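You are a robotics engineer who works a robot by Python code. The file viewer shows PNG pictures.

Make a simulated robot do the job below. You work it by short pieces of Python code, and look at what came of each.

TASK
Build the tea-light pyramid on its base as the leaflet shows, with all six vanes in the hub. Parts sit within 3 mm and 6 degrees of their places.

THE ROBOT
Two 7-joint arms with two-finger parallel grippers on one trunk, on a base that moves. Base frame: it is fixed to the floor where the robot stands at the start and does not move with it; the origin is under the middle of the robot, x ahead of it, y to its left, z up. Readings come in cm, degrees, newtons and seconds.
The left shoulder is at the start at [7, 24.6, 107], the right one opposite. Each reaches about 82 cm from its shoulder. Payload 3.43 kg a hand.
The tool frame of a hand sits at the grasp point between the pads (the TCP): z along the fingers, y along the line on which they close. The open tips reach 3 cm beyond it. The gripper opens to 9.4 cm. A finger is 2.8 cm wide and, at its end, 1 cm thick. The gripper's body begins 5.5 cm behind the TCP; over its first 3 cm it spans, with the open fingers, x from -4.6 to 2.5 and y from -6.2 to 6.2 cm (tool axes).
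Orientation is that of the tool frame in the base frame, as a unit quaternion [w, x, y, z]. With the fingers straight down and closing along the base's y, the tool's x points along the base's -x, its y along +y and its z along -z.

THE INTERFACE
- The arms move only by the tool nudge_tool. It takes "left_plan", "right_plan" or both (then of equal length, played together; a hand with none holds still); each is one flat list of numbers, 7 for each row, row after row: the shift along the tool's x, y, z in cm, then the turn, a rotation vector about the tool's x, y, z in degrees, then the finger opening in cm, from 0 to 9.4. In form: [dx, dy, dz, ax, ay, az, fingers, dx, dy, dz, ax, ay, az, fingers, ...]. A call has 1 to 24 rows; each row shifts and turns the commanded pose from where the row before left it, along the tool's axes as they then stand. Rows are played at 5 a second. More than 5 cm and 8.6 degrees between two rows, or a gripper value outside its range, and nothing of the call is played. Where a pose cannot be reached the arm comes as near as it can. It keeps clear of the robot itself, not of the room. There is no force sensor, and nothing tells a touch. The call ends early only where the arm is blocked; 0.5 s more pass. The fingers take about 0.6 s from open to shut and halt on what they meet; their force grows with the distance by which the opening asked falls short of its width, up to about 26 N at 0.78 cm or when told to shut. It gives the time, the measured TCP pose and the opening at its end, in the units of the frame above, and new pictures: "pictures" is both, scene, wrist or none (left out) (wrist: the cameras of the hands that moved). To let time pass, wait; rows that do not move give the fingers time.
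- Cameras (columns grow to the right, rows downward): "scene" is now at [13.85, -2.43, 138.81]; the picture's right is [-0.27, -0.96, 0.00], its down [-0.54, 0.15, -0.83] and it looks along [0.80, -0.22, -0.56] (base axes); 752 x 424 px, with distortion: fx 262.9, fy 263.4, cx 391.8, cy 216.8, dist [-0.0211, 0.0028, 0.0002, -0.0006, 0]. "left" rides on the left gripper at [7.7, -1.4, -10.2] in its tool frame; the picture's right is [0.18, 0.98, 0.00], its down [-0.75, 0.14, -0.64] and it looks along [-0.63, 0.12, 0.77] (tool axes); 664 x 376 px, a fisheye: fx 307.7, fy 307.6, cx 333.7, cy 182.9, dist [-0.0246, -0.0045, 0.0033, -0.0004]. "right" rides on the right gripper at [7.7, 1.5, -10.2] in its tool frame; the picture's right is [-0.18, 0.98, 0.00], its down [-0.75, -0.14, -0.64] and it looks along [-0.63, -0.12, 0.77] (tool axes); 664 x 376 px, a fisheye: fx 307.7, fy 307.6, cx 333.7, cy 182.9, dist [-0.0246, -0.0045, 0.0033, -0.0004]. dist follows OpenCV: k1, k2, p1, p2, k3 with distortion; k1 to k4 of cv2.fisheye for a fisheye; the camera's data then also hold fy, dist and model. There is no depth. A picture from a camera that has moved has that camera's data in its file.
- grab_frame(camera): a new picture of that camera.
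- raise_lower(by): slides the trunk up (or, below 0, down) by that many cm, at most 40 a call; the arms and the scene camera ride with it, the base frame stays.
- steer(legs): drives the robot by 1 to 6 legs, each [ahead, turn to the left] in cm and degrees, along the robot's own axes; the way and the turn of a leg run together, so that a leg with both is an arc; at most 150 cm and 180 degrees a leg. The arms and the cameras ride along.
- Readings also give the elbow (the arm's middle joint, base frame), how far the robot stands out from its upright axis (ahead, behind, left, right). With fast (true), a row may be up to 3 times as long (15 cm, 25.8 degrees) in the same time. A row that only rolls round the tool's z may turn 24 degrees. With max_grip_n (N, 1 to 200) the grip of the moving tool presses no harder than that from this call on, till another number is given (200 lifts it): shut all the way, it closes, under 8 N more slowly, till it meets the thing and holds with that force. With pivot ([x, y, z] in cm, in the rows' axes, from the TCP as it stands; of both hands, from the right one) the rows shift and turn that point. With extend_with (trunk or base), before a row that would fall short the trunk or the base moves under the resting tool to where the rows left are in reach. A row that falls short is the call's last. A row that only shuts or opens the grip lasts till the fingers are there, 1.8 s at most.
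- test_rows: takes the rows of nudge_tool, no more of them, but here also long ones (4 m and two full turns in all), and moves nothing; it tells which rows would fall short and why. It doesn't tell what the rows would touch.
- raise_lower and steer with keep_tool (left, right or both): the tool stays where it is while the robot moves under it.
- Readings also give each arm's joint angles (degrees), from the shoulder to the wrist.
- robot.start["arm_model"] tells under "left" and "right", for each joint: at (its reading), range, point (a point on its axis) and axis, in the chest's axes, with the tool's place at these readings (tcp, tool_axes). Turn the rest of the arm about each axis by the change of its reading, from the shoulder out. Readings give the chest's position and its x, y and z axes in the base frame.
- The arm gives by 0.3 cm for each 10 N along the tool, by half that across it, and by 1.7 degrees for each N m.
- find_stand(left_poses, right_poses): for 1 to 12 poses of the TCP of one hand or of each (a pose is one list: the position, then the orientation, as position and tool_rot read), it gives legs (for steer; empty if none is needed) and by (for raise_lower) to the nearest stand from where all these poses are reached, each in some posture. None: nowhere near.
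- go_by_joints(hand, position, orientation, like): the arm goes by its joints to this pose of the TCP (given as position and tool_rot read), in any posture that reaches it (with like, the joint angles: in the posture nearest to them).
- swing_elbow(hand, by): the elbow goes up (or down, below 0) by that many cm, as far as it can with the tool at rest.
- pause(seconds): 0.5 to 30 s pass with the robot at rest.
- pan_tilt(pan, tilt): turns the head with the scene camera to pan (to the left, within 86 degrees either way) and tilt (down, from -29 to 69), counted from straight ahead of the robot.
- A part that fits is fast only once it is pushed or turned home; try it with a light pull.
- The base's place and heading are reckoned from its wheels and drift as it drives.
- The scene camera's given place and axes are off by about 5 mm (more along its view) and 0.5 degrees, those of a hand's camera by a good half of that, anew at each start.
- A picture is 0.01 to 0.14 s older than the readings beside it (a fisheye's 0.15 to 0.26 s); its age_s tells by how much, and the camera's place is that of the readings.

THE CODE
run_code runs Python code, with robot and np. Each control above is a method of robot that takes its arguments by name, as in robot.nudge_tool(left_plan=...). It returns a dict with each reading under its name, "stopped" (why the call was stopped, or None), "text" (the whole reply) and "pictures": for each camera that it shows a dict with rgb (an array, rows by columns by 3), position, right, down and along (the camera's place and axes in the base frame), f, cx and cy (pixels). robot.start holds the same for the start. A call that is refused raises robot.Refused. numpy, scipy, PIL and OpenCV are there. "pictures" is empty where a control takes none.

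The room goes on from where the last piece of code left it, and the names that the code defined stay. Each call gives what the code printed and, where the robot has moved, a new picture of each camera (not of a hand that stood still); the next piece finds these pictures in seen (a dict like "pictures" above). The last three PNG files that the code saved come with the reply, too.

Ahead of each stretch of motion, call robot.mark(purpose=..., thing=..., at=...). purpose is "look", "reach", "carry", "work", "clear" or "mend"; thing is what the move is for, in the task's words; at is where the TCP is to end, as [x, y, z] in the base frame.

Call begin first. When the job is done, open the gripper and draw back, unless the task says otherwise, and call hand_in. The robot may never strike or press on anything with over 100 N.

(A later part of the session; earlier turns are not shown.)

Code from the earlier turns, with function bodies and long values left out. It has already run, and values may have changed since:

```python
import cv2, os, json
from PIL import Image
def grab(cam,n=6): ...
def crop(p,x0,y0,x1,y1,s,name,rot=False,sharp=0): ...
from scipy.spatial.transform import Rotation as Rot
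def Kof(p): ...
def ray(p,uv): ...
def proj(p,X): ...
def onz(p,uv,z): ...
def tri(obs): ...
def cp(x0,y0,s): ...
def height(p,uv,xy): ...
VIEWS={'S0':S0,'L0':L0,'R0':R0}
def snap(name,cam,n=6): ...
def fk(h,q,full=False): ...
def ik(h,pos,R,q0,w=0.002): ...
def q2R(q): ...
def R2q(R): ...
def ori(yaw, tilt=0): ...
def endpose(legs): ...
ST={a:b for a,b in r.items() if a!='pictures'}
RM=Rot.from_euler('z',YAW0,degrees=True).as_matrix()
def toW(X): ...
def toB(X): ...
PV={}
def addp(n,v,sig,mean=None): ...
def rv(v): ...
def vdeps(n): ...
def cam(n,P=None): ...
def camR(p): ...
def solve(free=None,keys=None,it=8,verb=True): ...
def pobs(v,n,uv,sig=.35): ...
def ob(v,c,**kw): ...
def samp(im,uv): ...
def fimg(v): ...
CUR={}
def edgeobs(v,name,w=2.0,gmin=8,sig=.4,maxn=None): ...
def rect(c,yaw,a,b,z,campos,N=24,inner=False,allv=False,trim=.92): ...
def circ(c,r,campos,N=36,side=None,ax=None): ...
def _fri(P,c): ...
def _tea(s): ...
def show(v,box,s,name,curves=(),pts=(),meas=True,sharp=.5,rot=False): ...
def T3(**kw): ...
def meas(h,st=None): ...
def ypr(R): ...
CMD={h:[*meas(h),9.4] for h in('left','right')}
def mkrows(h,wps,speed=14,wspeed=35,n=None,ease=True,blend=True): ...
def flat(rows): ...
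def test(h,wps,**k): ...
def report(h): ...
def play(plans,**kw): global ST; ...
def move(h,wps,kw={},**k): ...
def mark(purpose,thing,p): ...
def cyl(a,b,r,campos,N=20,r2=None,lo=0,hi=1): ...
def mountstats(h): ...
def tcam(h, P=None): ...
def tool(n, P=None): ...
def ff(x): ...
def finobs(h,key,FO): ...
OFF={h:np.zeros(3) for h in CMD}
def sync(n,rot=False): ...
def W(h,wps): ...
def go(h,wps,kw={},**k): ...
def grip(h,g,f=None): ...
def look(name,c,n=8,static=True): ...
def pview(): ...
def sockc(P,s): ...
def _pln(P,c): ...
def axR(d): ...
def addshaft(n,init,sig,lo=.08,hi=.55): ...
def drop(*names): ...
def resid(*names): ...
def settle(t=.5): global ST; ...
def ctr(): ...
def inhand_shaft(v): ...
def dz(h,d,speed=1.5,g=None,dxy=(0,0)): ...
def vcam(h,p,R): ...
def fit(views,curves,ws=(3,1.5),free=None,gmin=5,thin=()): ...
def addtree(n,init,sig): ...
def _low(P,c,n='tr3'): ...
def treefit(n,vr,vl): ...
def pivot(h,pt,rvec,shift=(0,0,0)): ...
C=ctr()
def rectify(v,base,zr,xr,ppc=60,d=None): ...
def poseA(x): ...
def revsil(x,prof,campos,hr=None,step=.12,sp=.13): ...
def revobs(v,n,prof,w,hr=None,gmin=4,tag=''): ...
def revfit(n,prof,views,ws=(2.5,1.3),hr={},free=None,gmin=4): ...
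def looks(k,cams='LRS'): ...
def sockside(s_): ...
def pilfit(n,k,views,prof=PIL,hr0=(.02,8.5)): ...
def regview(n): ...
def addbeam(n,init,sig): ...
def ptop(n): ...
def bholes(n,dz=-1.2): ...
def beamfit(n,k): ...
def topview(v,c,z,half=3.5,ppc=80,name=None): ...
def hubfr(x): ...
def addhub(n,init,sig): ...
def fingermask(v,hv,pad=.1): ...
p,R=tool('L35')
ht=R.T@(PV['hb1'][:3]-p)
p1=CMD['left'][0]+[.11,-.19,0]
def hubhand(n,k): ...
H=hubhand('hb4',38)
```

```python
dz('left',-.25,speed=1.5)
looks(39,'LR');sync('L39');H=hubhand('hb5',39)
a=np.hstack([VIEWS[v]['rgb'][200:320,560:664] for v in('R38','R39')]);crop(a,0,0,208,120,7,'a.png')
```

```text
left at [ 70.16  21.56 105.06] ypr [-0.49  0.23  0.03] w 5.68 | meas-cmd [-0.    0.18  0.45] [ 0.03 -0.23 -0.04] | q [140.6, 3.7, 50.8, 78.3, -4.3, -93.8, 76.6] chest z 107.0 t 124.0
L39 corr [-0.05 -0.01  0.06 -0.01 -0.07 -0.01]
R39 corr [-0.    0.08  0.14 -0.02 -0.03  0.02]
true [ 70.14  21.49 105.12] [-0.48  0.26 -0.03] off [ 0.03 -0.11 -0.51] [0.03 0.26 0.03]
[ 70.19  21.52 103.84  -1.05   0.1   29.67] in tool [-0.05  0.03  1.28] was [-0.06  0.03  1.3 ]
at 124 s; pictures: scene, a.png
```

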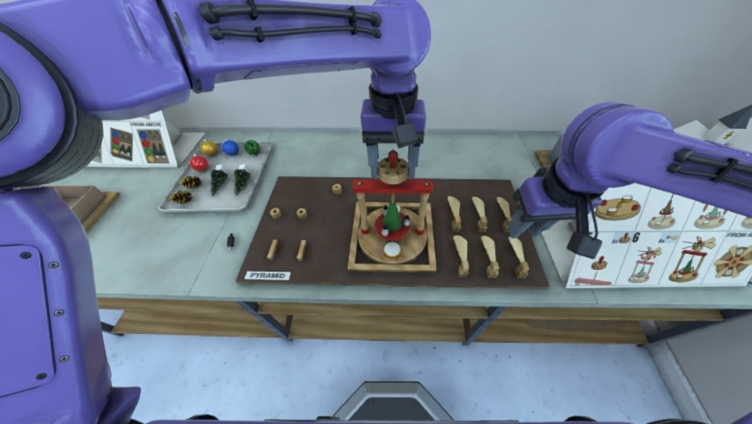

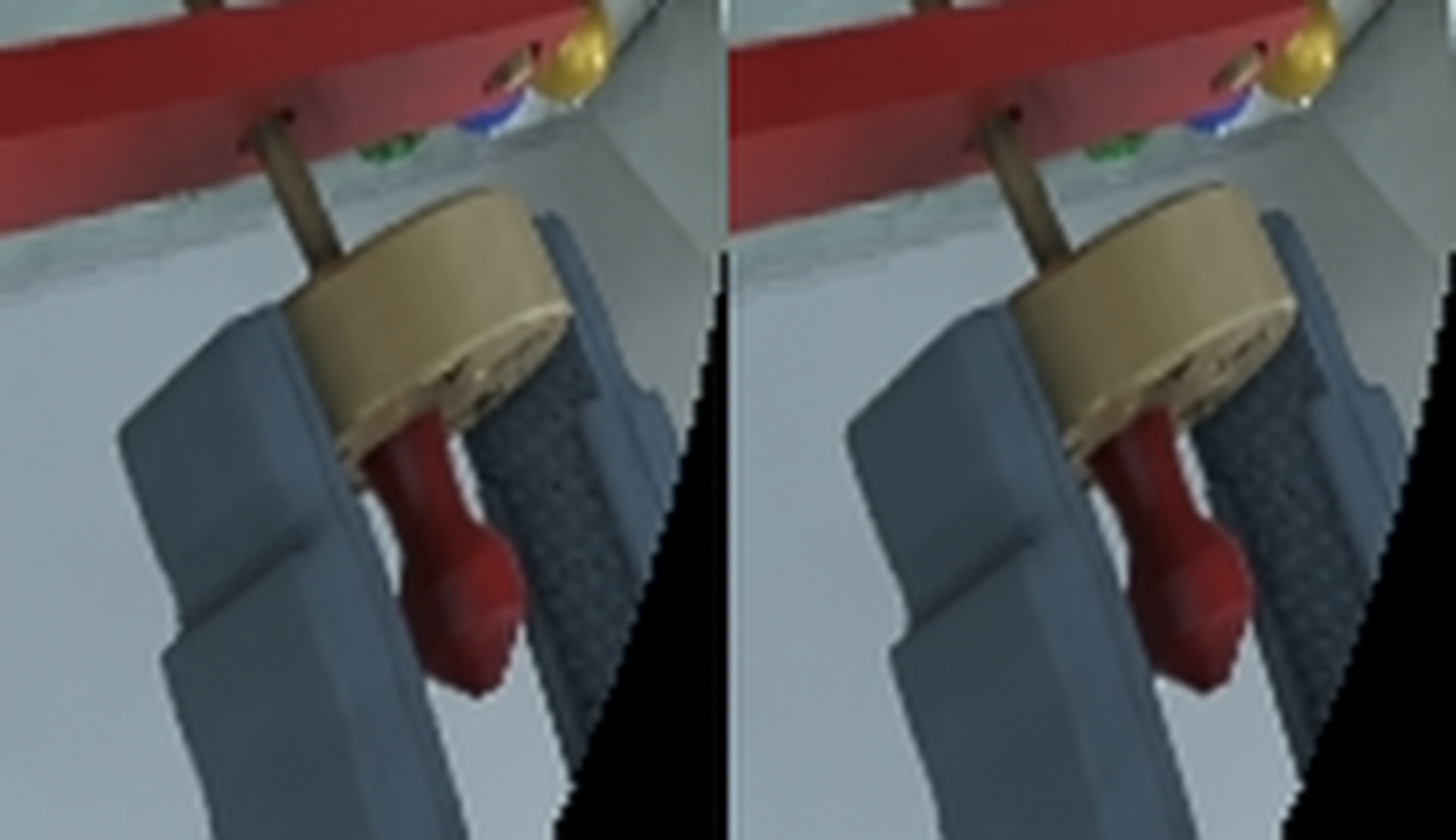

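```python
def sideview(v,y,xr,zr,ppc=110):
    c=cam(v);xs=np.arange(xr[0],xr[1],1/ppc);zs=np.arange(zr[1],zr[0],-1/ppc);Xg,Zg=np.meshgrid(xs,zs)
    uv=proj(c,np.stack([Xg,np.full(Xg.shape,y),Zg],-1).reshape(-1,3)).reshape(*Xg.shape,2).astype(np.float32)
    im=cv2.remap(c['rgb'],uv[...,0],uv[...,1],cv2.INTER_LANCZOS4);im=np.clip(im*1.4,0,255).astype(np.uint8)
    for z in np.arange(np.ceil(zr[0]),zr[1]):
        k=int(round((zr[1]-z)*ppc));im[k,::10]=(255,255,0);cv2.putText(im,'%d'%z,(2,k-2),0,.45,(255,255,0),1)
    for x in np.arange(np.ceil(xr[0]),xr[1]):
        k=int(round((x-xr[0])*ppc));im[::10,k]=(255,255,0);cv2.putText(im,'%d'%x,(k+2,14),0,.45,(255,255,0),1)
    return im
Image.fromarray(np.vstack([sideview(v,5.95,(70,83),(80.3,85.6),ppc=90) for v in('L20','L19','L22')])).save('a.png')
show('R35',(310,0,450,115),10,'b.png');show('L22',(90,30,260,165),8,'c.png');
```

```text
at 124 s; pictures: a.png, b.png, c.png
```

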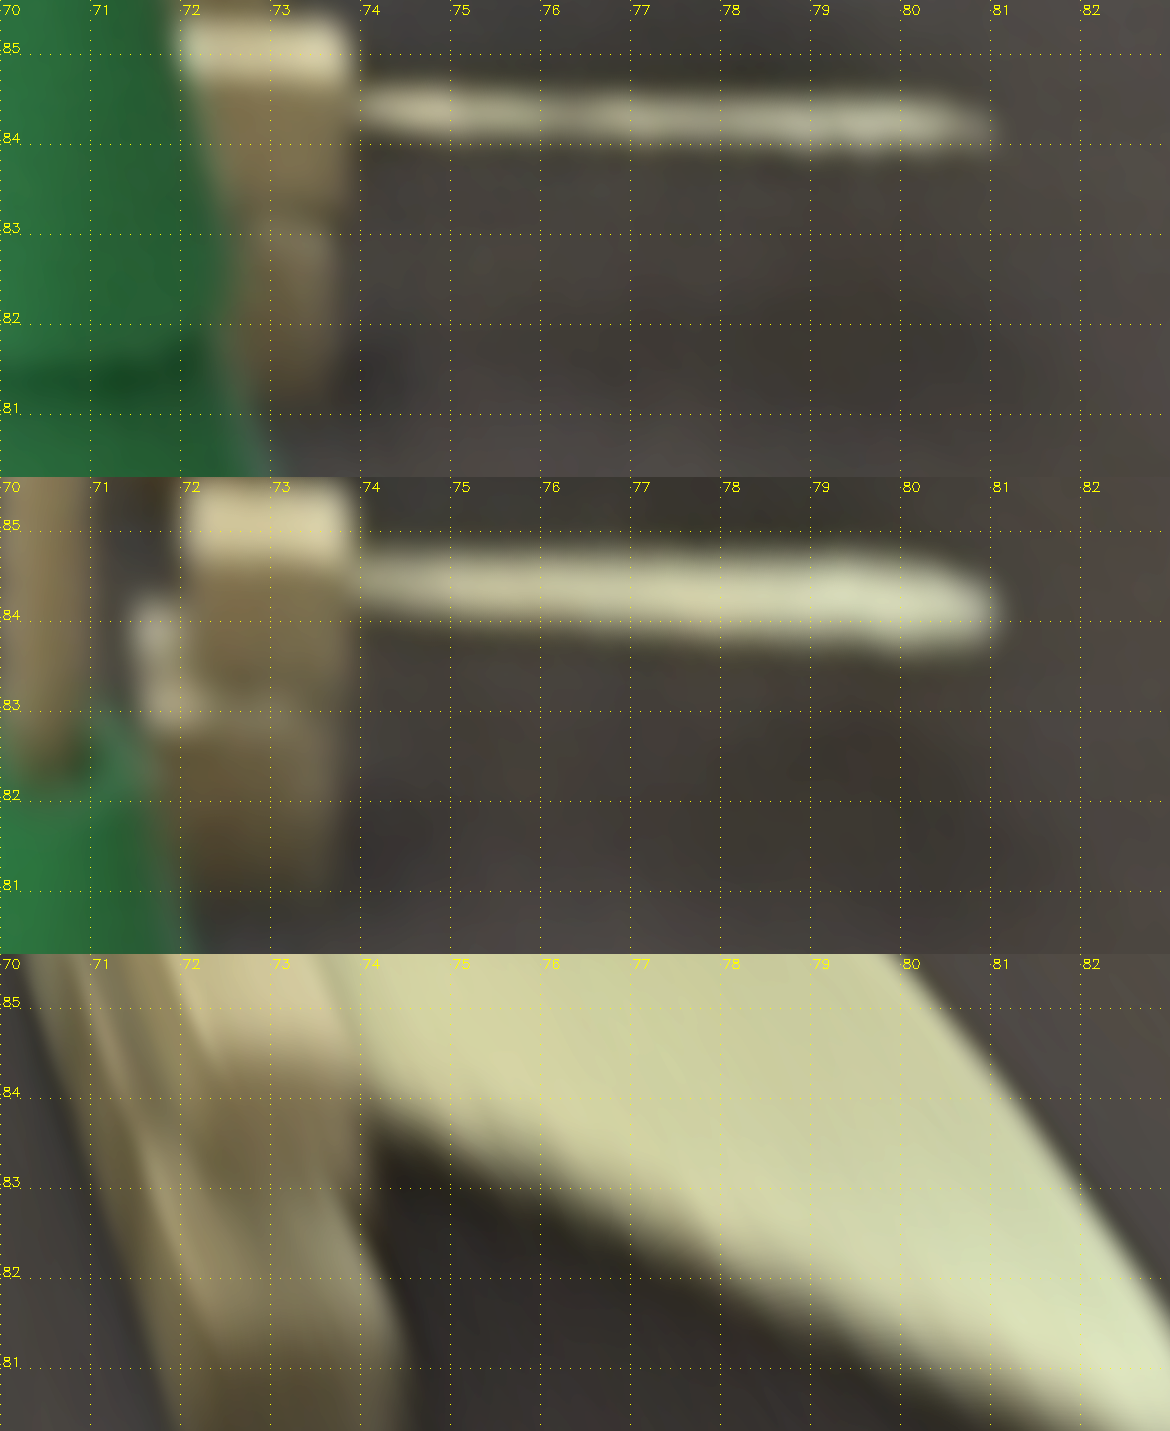

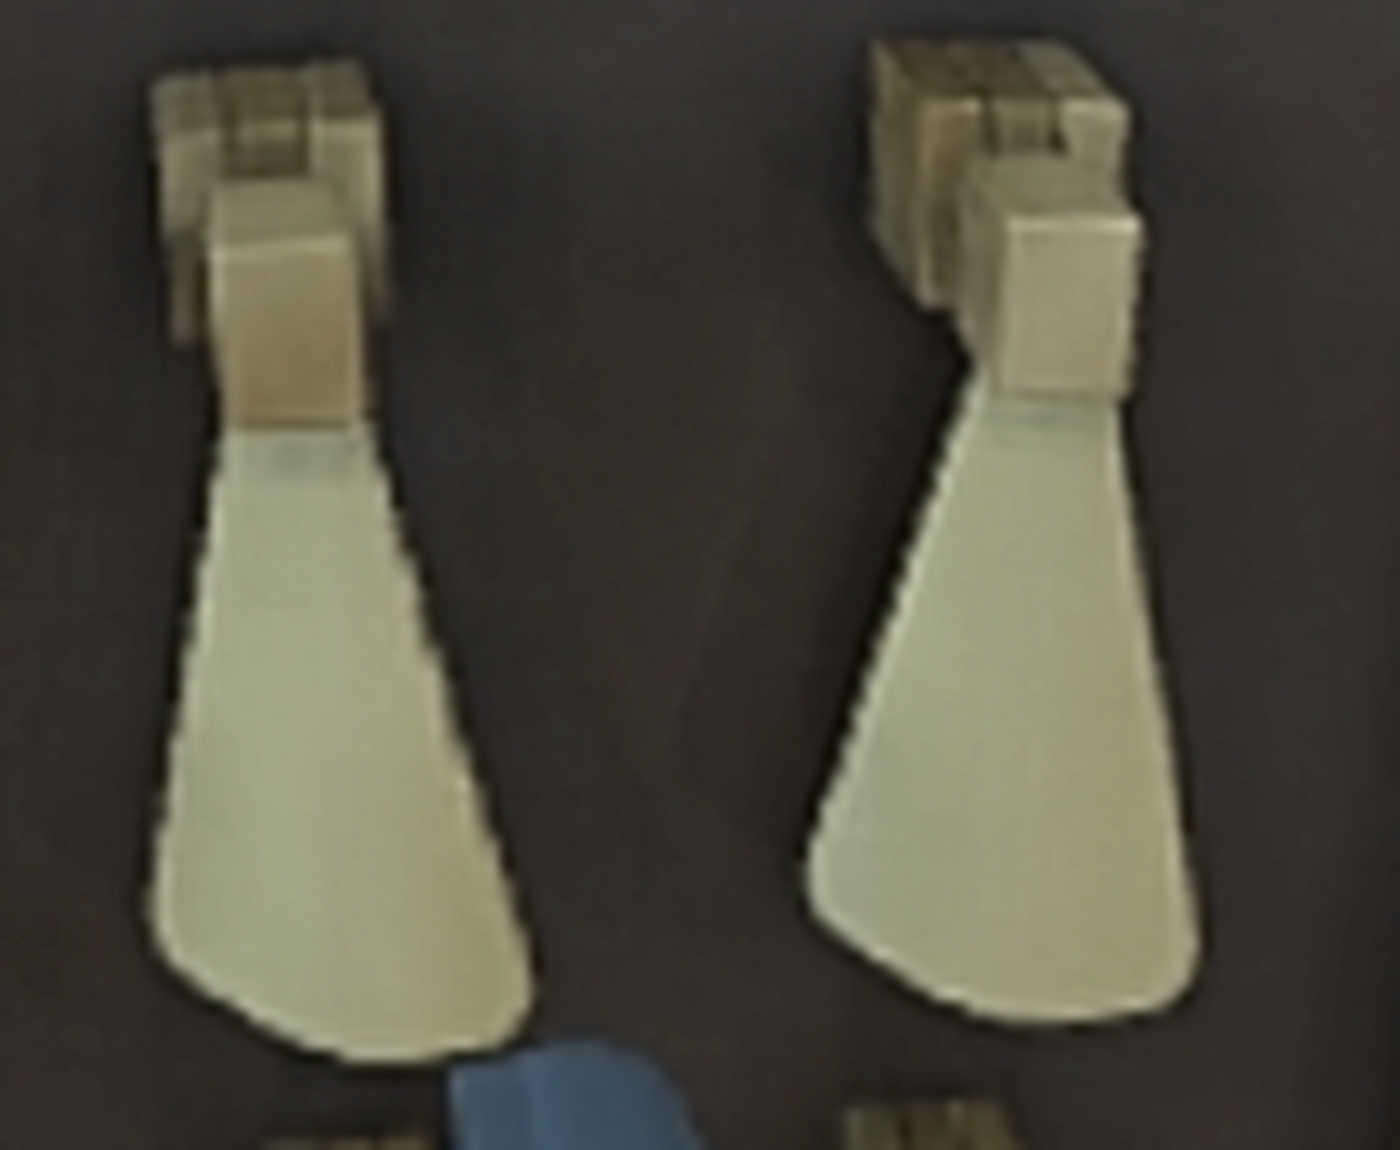

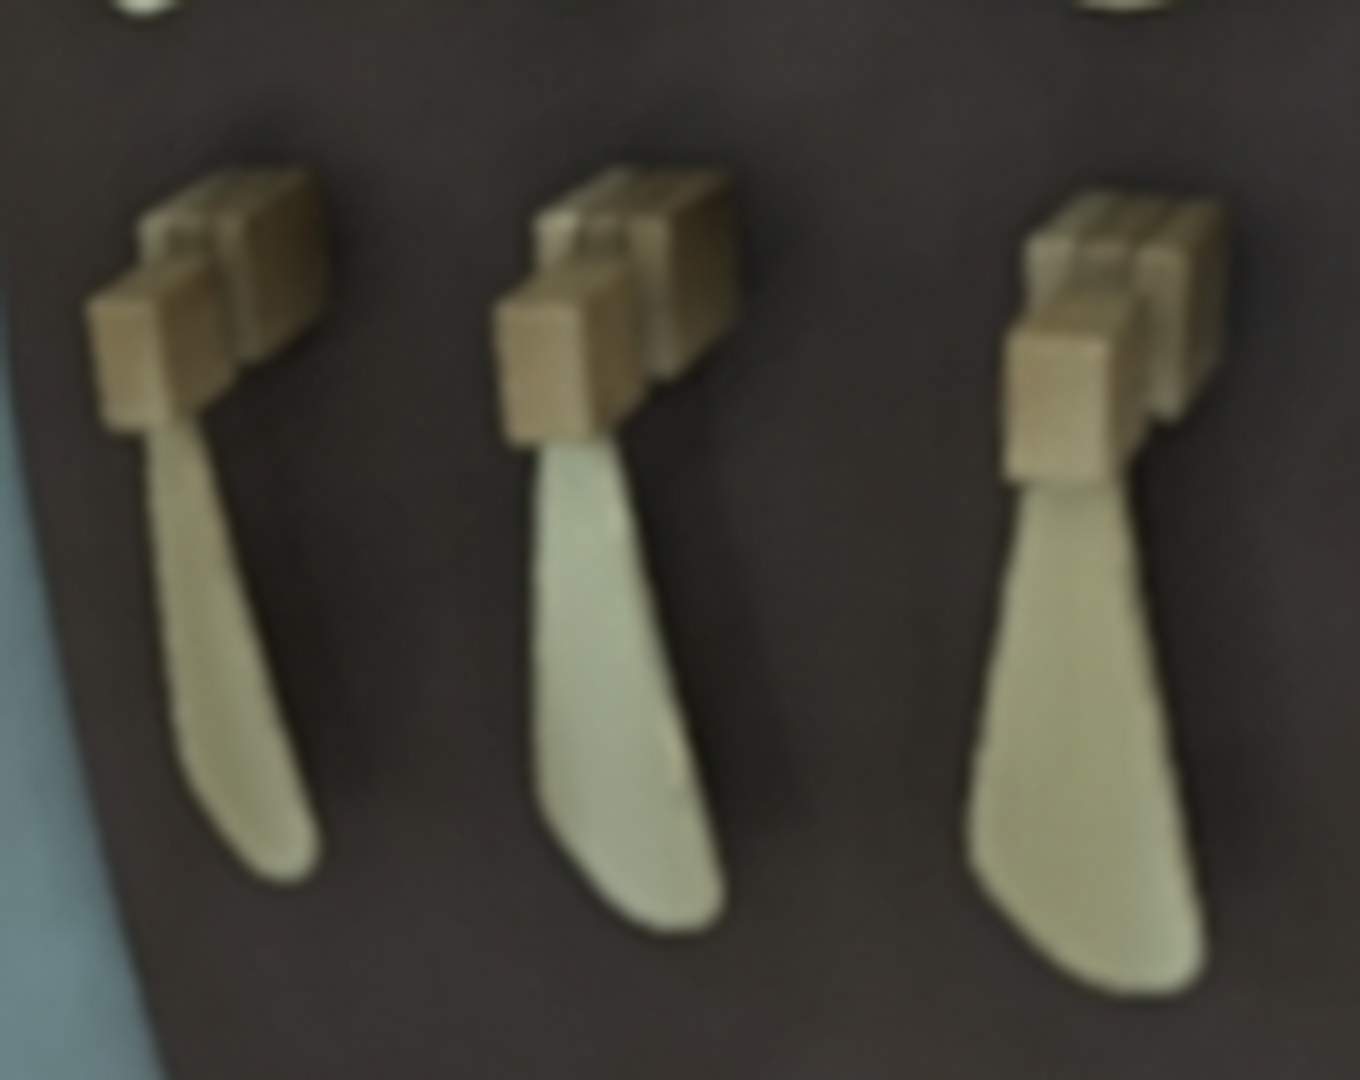

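```python
# vane frame: origin on the root's underside above the peg's centre, x along the blade, z up
addp('vs',[-.5,1.33,.6,1.6],[.02,.2,.1,.02])          # root: inner end, outer end, half width, height
addp('vb',[.85,30,.62,2.0,7.2],[.3,8,.2,.3,.02])      # blade: axis height, pitch, half chord at root end, half chord at x1, x1
def vfr(x): return x[:3],rv([0,0,x[5]])@rv([x[3],x[4],0])
def addvane(n,init,sig):
    addp(n,init,sig)
    def top(P,c):
        o,A=vfr(P[n]);s=P['vs'];cl=A.T@(c-o);t=np.linspace(.15,.85,5);L=[];T=[];V=[]
        for sg in(1,-1):
            L+=[[s[0]+(s[1]-s[0])*u,sg*s[2],s[3]] for u in t];T+=[[1,0,0]]*5
        for x in(s[0],s[1]):
            L+=[[x,s[2]*(2*u-1),s[3]] for u in t];T+=[[0,1,0]]*5
        return np.array(L)@A.T+o,np.array(T,float)@A.T,np.ones(20,bool)
    def blade(P,c):
        o,A=vfr(P[n]);s=P['vs'];b=P['vb'];t=np.linspace(.08,.95,14)[:,None];ph=np.radians(b[1]);e=np.array([0,np.cos(ph),np.sin(ph)]);L=[];T=[]
        for sg in(1,-1):
            p0=np.array([s[1],0,b[0]])+sg*e*b[2];p1=np.array([b[4],0,b[0]])+sg*e*b[3];L.append(p0+(p1-p0)*t);T.append(np.tile((p1-p0)/np.linalg.norm(p1-p0),(14,1)))
        return np.vstack(L)@A.T+o,np.vstack(T)@A.T,np.ones(28,bool)
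    CUR[n+'t']=([n,'vs'],top);CUR[n+'b']=([n,'vs','vb'],blade);return [n+'t',n+'b']
VN={}
for i,(x,y) in enumerate([(60.1,5.45),(60.05,-1.15),(60,-7.75),(72.55,5.35),(72.5,-1.25),(72.45,-7.85)]):
    VN[i]=addvane('vn%d'%i,[x,y,83.1,0,0,-.4],[.5,.5,.3,.5,.5,2])
show('R35',(240,0,450,200),6,'a.png',sum(VN.values(),[]));show('L22',(90,30,260,165),8,'b.png',sum(VN.values(),[]));
q0=np.array(ST['right_joint angles']);ch=toW(ST['chest position']);Rch=RM.T@np.array(ST['chest axes']).T
def ikw(h,p,R,q0,dz=0): return ik(h,Rch.T@(np.array(p)-ch-[0,0,dz]),Rch.T@R,q0)
for th in(20,25):
  for dz_ in(0,8):
    for seq in([0,30,60,90,120,150,180,210],[0,-30,-60,-90]):
        q=q0.copy()
        for yaw in seq:
            d=rv([0,0,yaw])@[1,0,0];q,e=ikw('right',np.r_[C,109.5]+d*2.3,ori(yaw,th),q,dz_)
            if yaw%60==30: print(th,dz_,yaw,q.round(0),round(e,2))
```

```text
20 0 30 [132.  18.  72.  86. -36. -88.  60.] 0.0
20 0 90 [ 116.   20.   90.   80.  -27. -102.    5.] 0.0
20 0 150 [ 109.   11.   97.   66.   -5. -136.  -34.] 0.0
20 0 210 [ 117.    3.   84.   58.   20. -164.  -76.] 0.0
20 0 -30 [145.   3.  54.  80. -21. -95. 115.] 0.0
20 0 -90 [ 148.  -13.   37.   66.   13. -116.  169.] 0.0
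20 8 30 [126.  19.  69.  94. -48. -78.  62.] 0.0
20 8 90 [109.  23.  86.  88. -37. -91.   2.] 0.0
20 8 150 [ 102.   15.   94.   75.  -18. -123.  -43.] 0.0
20 8 210 [ 102.    8.   93.   68.   -1. -156.  -77.] 0.0
20 8 -30 [140.   3.  53.  88. -32. -84. 119.] 0.0
20 8 -90 [ 143.  -11.   39.   75.    1. -102.  168.] 0.0
25 0 30 [132.  20.  72.  91. -42. -82.  61.] 0.0
25 0 90 [114.  23.  91.  83. -29. -96.   2.] 0.0
25 0 150 [ 108.   11.   97.   64.   -1. -136.  -35.] 0.0
25 0 210 [ 124.   -2.   69.   53.   33. -164.  -83.] 0.0
25 0 -30 [147.   2.  54.  83. -25. -93. 117.] 0.0
25 0 -90 [ 148.  -16.   36.   64.   15. -120.  171.] 0.0
25 8 30 [126.  21.  69.  99. -55. -72.  64.] 0.0
25 8 90 [107.  26.  87.  90. -39. -86.  -1.] 0.0
25 8 150 [ 101.   15.   95.   73.  -14. -123.  -44.] 0.0
25 8 210 [ 105.    4.   87.   63.    9. -161.  -75.] 0.0
25 8 -30 [141.   2.  53.  90. -36. -84. 122.] 0.0
25 8 -90 [ 142.  -14.   38.   73.    2. -107.  171.] 0.0
at 124 s; pictures: a.png, b.png
```

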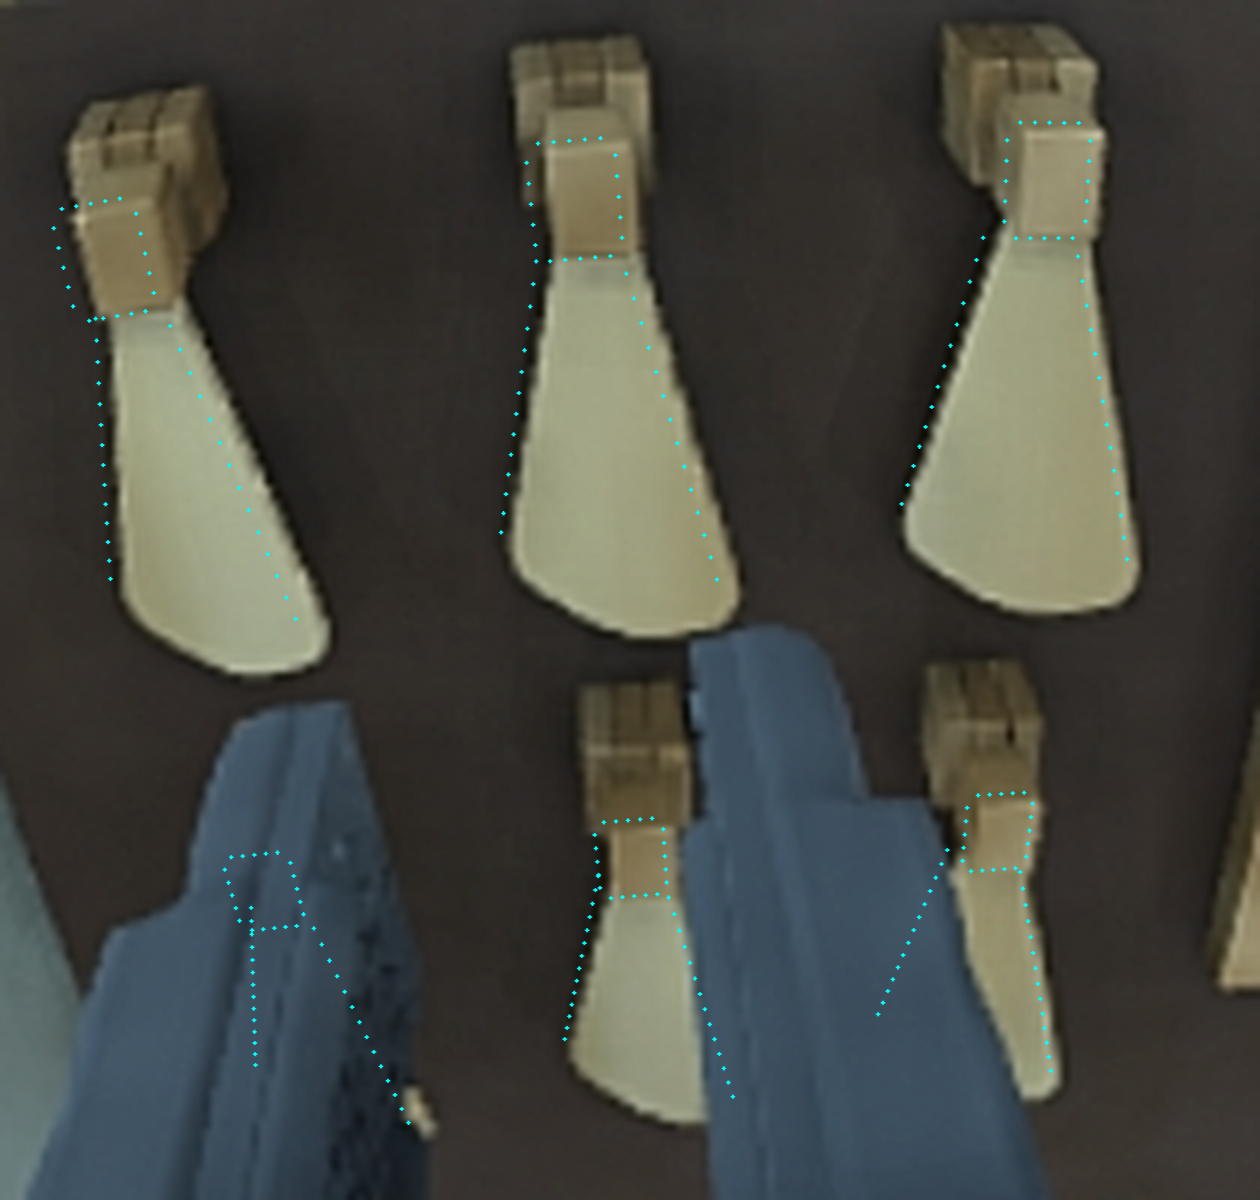

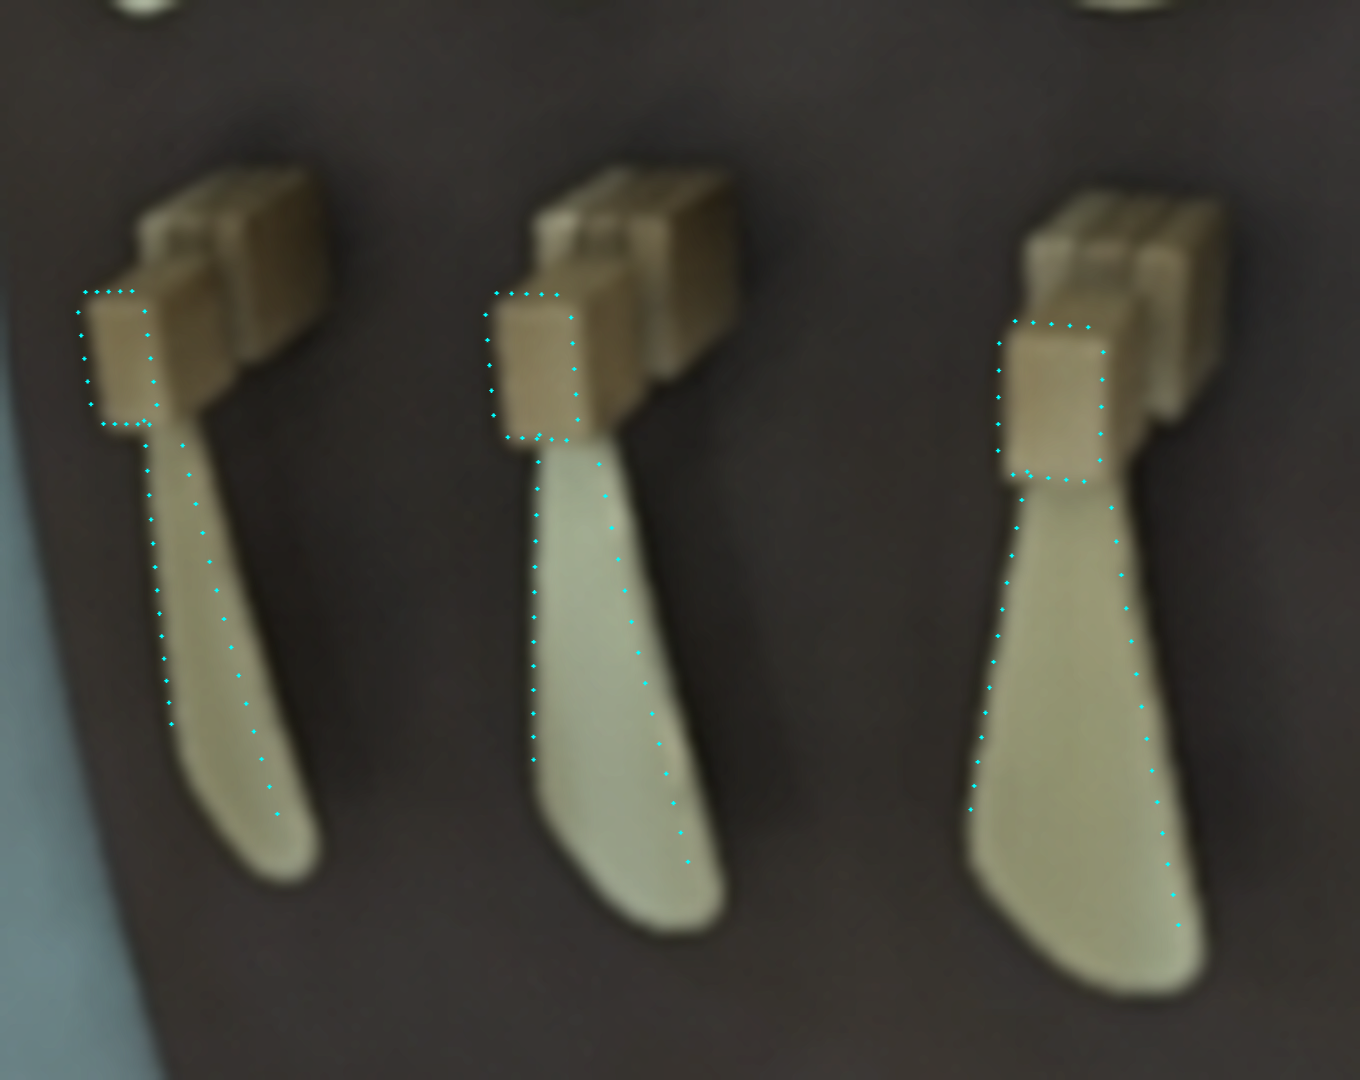

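```python
addp('vb',[.85,30,.62,2.0,7.2,.12],[.3,8,.2,.3,.02,.08])
def addvane(n,init,sig):
    addp(n,init,sig)
    def box(P,c):
        o,A=vfr(P[n]);s=P['vs'];cl=A.T@(c-o);t=np.linspace(.15,.85,5);L=[];T=[];V=[]
        for sg in(1,-1):
            L+=[[s[0]+(s[1]-s[0])*u,sg*s[2],s[3]] for u in t];T+=[[1,0,0]]*5
        for x in(s[0],s[1]):
            L+=[[x,s[2]*(2*u-1),s[3]] for u in t];T+=[[0,1,0]]*5
        return np.array(L)@A.T+o,np.array(T,float)@A.T,np.ones(20,bool)
    def blade(P,c):
        o,A=vfr(P[n]);s=P['vs'];b=P['vb'];cl=A.T@(c-o);t=np.linspace(.1,.95,16)[:,None];ph=np.radians(b[1]);e=np.array([0,np.cos(ph),np.sin(ph)]);nn=np.array([0,-np.sin(ph),np.cos(ph)]);L=[];T=[]
        for sg in(1,-1):
            p0=np.array([s[1],0,b[0]])+sg*e*b[2];p1=np.array([b[4],0,b[0]])+sg*e*b[3];d=(p1-p0)/np.linalg.norm(p1-p0);out=sg*e-d*(d@(sg*e))
            v=cl-p0;side=np.sign(v@nn)*(-1 if v@out>0 else 1)
            L.append(p0+(p1-p0)*t+nn*b[5]*side);T.append(np.tile(d,(16,1)))
        return np.vstack(L)@A.T+o,np.vstack(T)@A.T,np.ones(32,bool)
    CUR[n+'t']=([n,'vs'],box);CUR[n+'b']=([n,'vs','vb'],blade);return [n+'t',n+'b']
for i,(x,y) in enumerate([(60.12,5.58),(60.07,-0.95),(60,-7.48),(72.62,5.45),(72.57,-1.1),(72.52,-7.65)]):
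    VN[i]=addvane('vn%d'%i,[x,y,83.1,0,0,-.4],[.5,.5,.3,.7,.7,2])
for v in('R19','R21','R35'): VIEWS[v]['mask']=list(VIEWS[v].get('mask',[]))+fingermask(v,v)
VIEWS['R2']['mask']=fingermask('R2','R2')
vv={'R19':[0,1,2,3,4],'R35':[0,1,2],'R2':range(6),'L22':[3,4,5],'L21':[3,4,5],'L7':[3,4,5],'L0':range(6),'L36':[3,4,5],'S19':[0,1,2,3,4]}
for w in(2.5,1.8,1.2):
    for v,ii in vv.items():
        for i in ii:
            for c_ in(VN[i] if v[0]!='S' else VN[i][1:]): edgeobs(v,c_,w,gmin=5)
    SD=solve(free=['vs','vb']+['vn%d'%i for i in range(6)],verb=False)
print(PV['vs'],SD['vs'],PV['vb'],SD['vb'])
for i in range(6): print(i,PV['vn%d'%i],SD['vn%d'%i])
show('R35',(240,0,450,200),6,'a.png',sum(VN.values(),[]));show('L22',(90,30,260,165),8,'b.png',sum(VN.values(),[]));
```

```text
[-0.5   1.29  0.59  1.6 ] [0.02 0.02 0.   0.02] [ 0.91 28.56  0.54  1.98  7.2   0.17] [0.02 0.69 0.01 0.01 0.02 0.01]
0 [60.09  5.6  83.24 -0.69  1.69 -0.62] [0.03 0.01 0.03 0.45 0.33 0.12]
1 [60.08 -0.92 83.16 -0.01  0.72 -0.43] [0.03 0.01 0.04 0.42 0.38 0.1 ]
2 [60.05 -7.44 83.13  0.17  0.46 -0.15] [0.03 0.02 0.04 0.38 0.47 0.17]
3 [72.57  5.46 83.23 -0.37  1.26 -0.26] [0.03 0.02 0.03 0.36 0.37 0.15]
4 [72.53 -1.05 83.22 -0.36  1.41 -0.2 ] [0.03 0.02 0.03 0.34 0.33 0.19]
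5 [72.52 -7.62 83.15 -0.48  0.65  0.49] [0.04 0.04 0.05 0.35 0.46 0.39]
at 124 s; pictures: a.png, b.png
```

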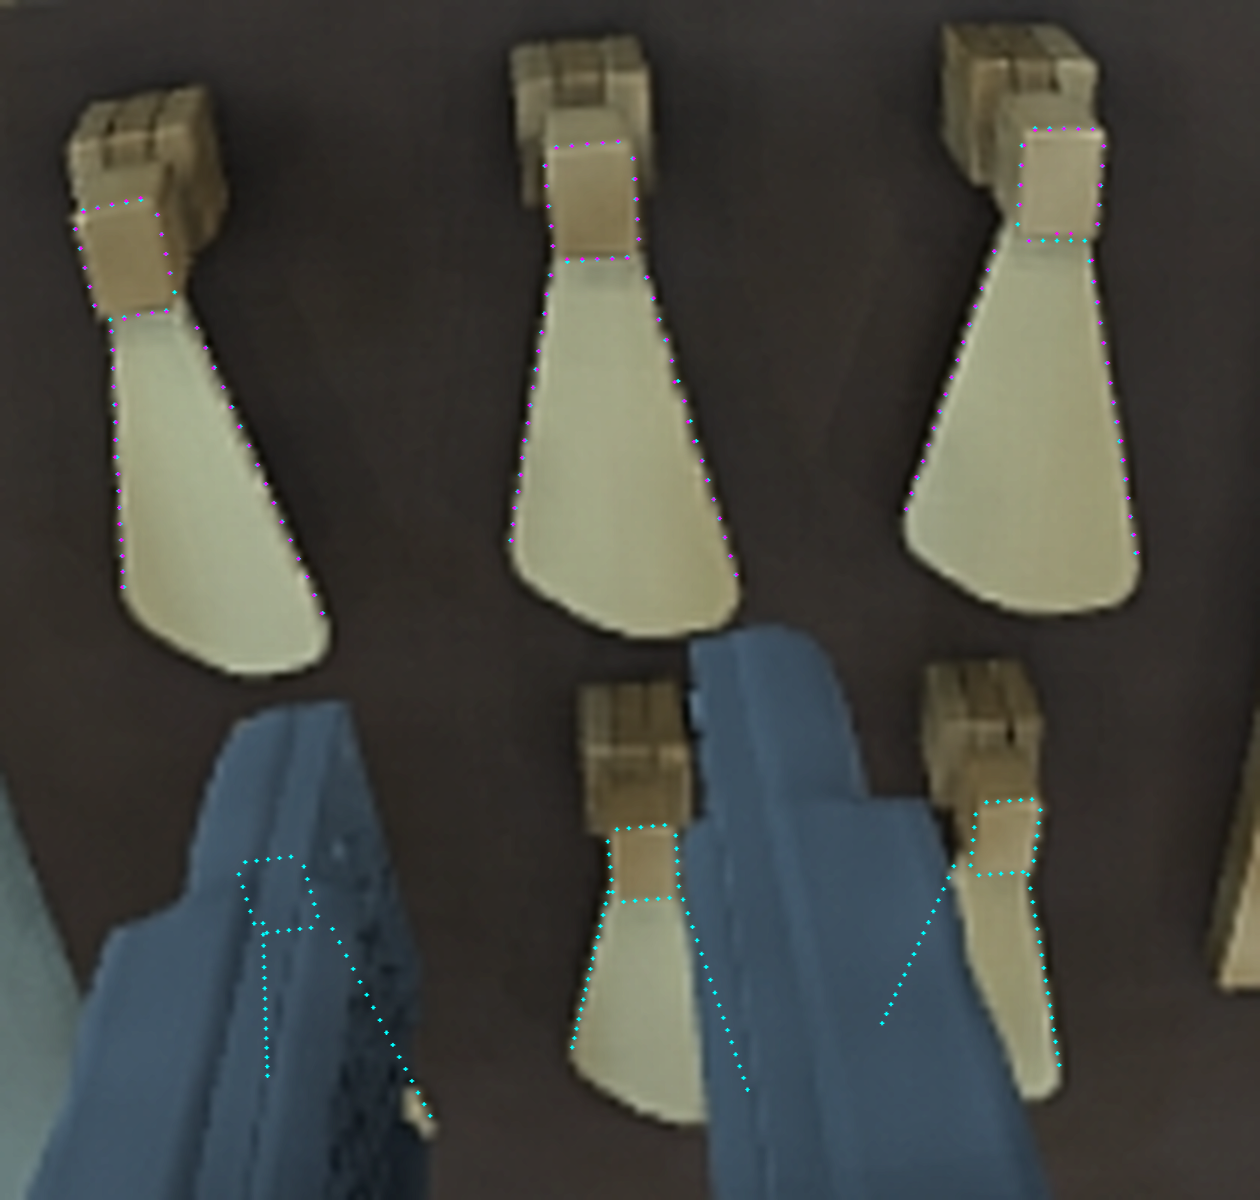

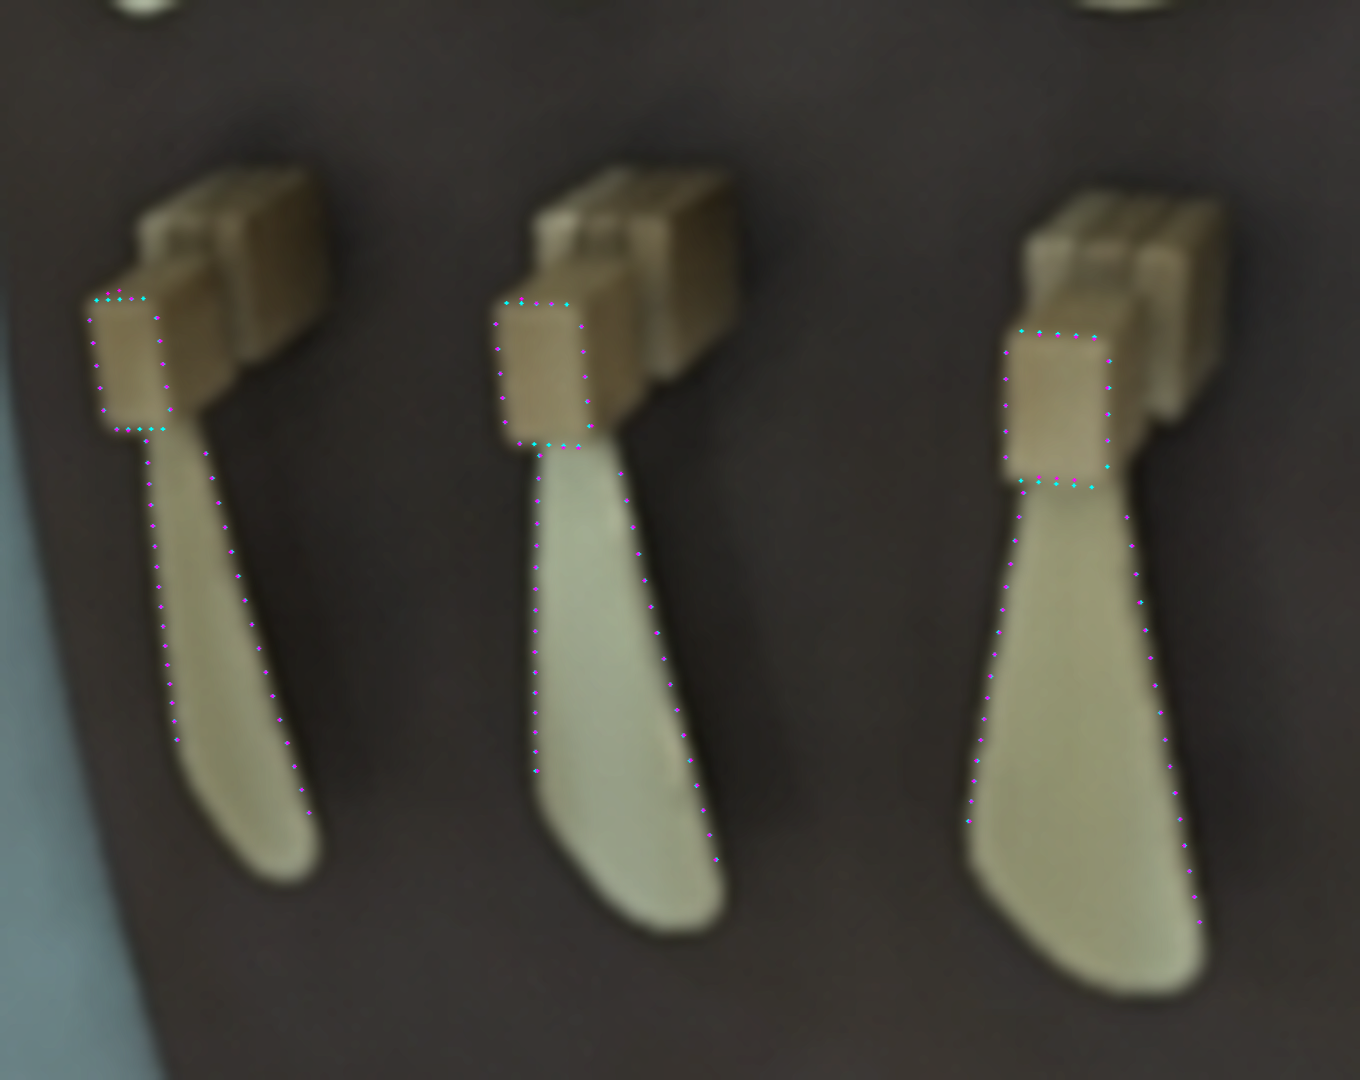

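```python
p=tool('L39')[0];OFF['left']=np.array([0,-.1,-.06])
park=np.array([74,45,106.]);Rk=ori(-42,10)
c=vcam('left',park,Rk);print(proj(c,[[*C,103.85],[*C,108],[C[0]-3,C[1],106],[C[0]+3,C[1],104],[C[0]+10,C[1],105],[C[0]-10,C[1],105]]),c['position'])
mark('clear','hub',park)
go('left',[(p,None,0)],speed=3);grip('left',7.0)
go('left',[(p+[0,0,3],ori(-.5),7.4),(p+[0,0,6.8],ori(-.5),7.4),(p+[.5,4,7.6],ori(-7,2),6),(park+[-1.5,-8,5],ori(-30,7),3),(park,Rk,1.5)],speed=14)
looks(40);sync('L40')
H6=addhub('hb6',[*C,103.85,0,0,29.7],[.3,.3,.1,3,3,10])
show('L40',(10,130,170,290),6,'a.png',H6);show('R40',(560,200,664,320),8,'b.png',H6[:3]);show('S40',(360,135,430,205),12,'c.png',H6);
TH=20;VC=np.array([.38,0,.85])
def vgrasp(o,yaw,pitch=0):
    """TCP pose that holds a vane whose frame is at o with this heading"""
    R=ori(yaw,TH);A=rv([0,0,yaw]);return o+A@VC-R@[1.4,0,3.0],R
def slotpose(k,hb=None):
    o,A=hubfr(hb if hb is not None else PV['hb6']);d=A@rv([0,0,60*k])@[1,0,0];return o+d*PV['hbs'][2],np.degrees(np.arctan2(d[1],d[0]))
def ltest(h,wps):
    p,R=CMD[h][:2];rows=[]
    for q,Q in wps: rows.append([*(R.T@(q-p)),*Rot.from_matrix(R.T@Q).as_rotvec(degrees=True),2.0]);p,R=q,Q
    return robot.test_rows(**{h+'_plan':flat(rows)})['text']
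g0=vgrasp(PV['vn1'][:3],0)
for yaw in(30,90,150,210,270,-30,-90,-150):
    o=np.r_[C,103.85]+rv([0,0,yaw])@[1.91,0,0];g=vgrasp(o,yaw)
    mid=[((g0[0]+[0,0,10])*(1-t)+(g[0]+[0,0,7])*t+[0,0,10*np.sin(np.pi*t)*.5],ori(yaw*t,TH)) for t in(.25,.5,.75,1)]
    print(yaw,ltest('right',[g0,(g0[0]+[0,0,10],g0[1])]+mid+[g]))
```

```text
[[ 96.24 217.48]
 [ 79.9  256.44]
 [ 62.12 219.19]
 [120.21 235.47]
 [173.   276.99]
 [ 12.21 164.28]] [ 66.16  50.07 114.67]
left at [ 70.21  21.58 105.08] ypr [-0.49  0.1   0.13] w 5.68 | meas-cmd [0.07 0.19 0.02] [ 0.13 -0.1  -0.04] | q [140.7, 3.6, 50.8, 78.2, -4.0, -94.1, 76.7] chest z 106.86 t 125.0
left at [ 70.19  21.58 105.06] ypr [-0.49  0.1   0.13] w 6.99 | meas-cmd [ 0.05  0.19 -0.  ] [ 0.13 -0.1  -0.04] | q [140.7, 3.6, 50.8, 78.3, -4.0, -94.0, 76.7] chest z 106.88 t 125.5
left at [ 74.02  45.12 106.12] ypr [-42.04   9.92  -0.05] w 1.46 | meas-cmd [0.02 0.22 0.18] [ 0.02  0.1  -0.05] | q [137.7, 45.3, 54.9, 91.5, -27.4, -98.3, 23.9] chest z 106.91 t 129.1
L40 corr [ 0.13 -0.04 -0.07 -0.09 -0.03  0.04]
R40 corr [-0.04  0.02 -0.01  0.01 -0.04  0.01]
S40 corr [ 0.01  0.   -0.01  0.   -0.   -0.  ]
true [ 74.14  45.08 106.08] [-42.2    9.9   -0.02] off [-0.14 -0.18 -0.14] [-0.05 -0.09  0.2 ]
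30 every row is in reach
90 every row is in reach
150 every row is in reach
210 every row is in reach
270 every row is in reach
-30 every row is in reach
-90 every row is in reach
-150 right hand would fall short: row 5, 6, 7 (row 5: the arm would meet the robot's body; short by 0.7 cm and 4.0 degrees; another posture of the arm reaches the last pose; with extend_with the robot looks for a place from which the rows are in reach)
at 130 s; pictures: scene, left, a.png, b.png, c.png
```

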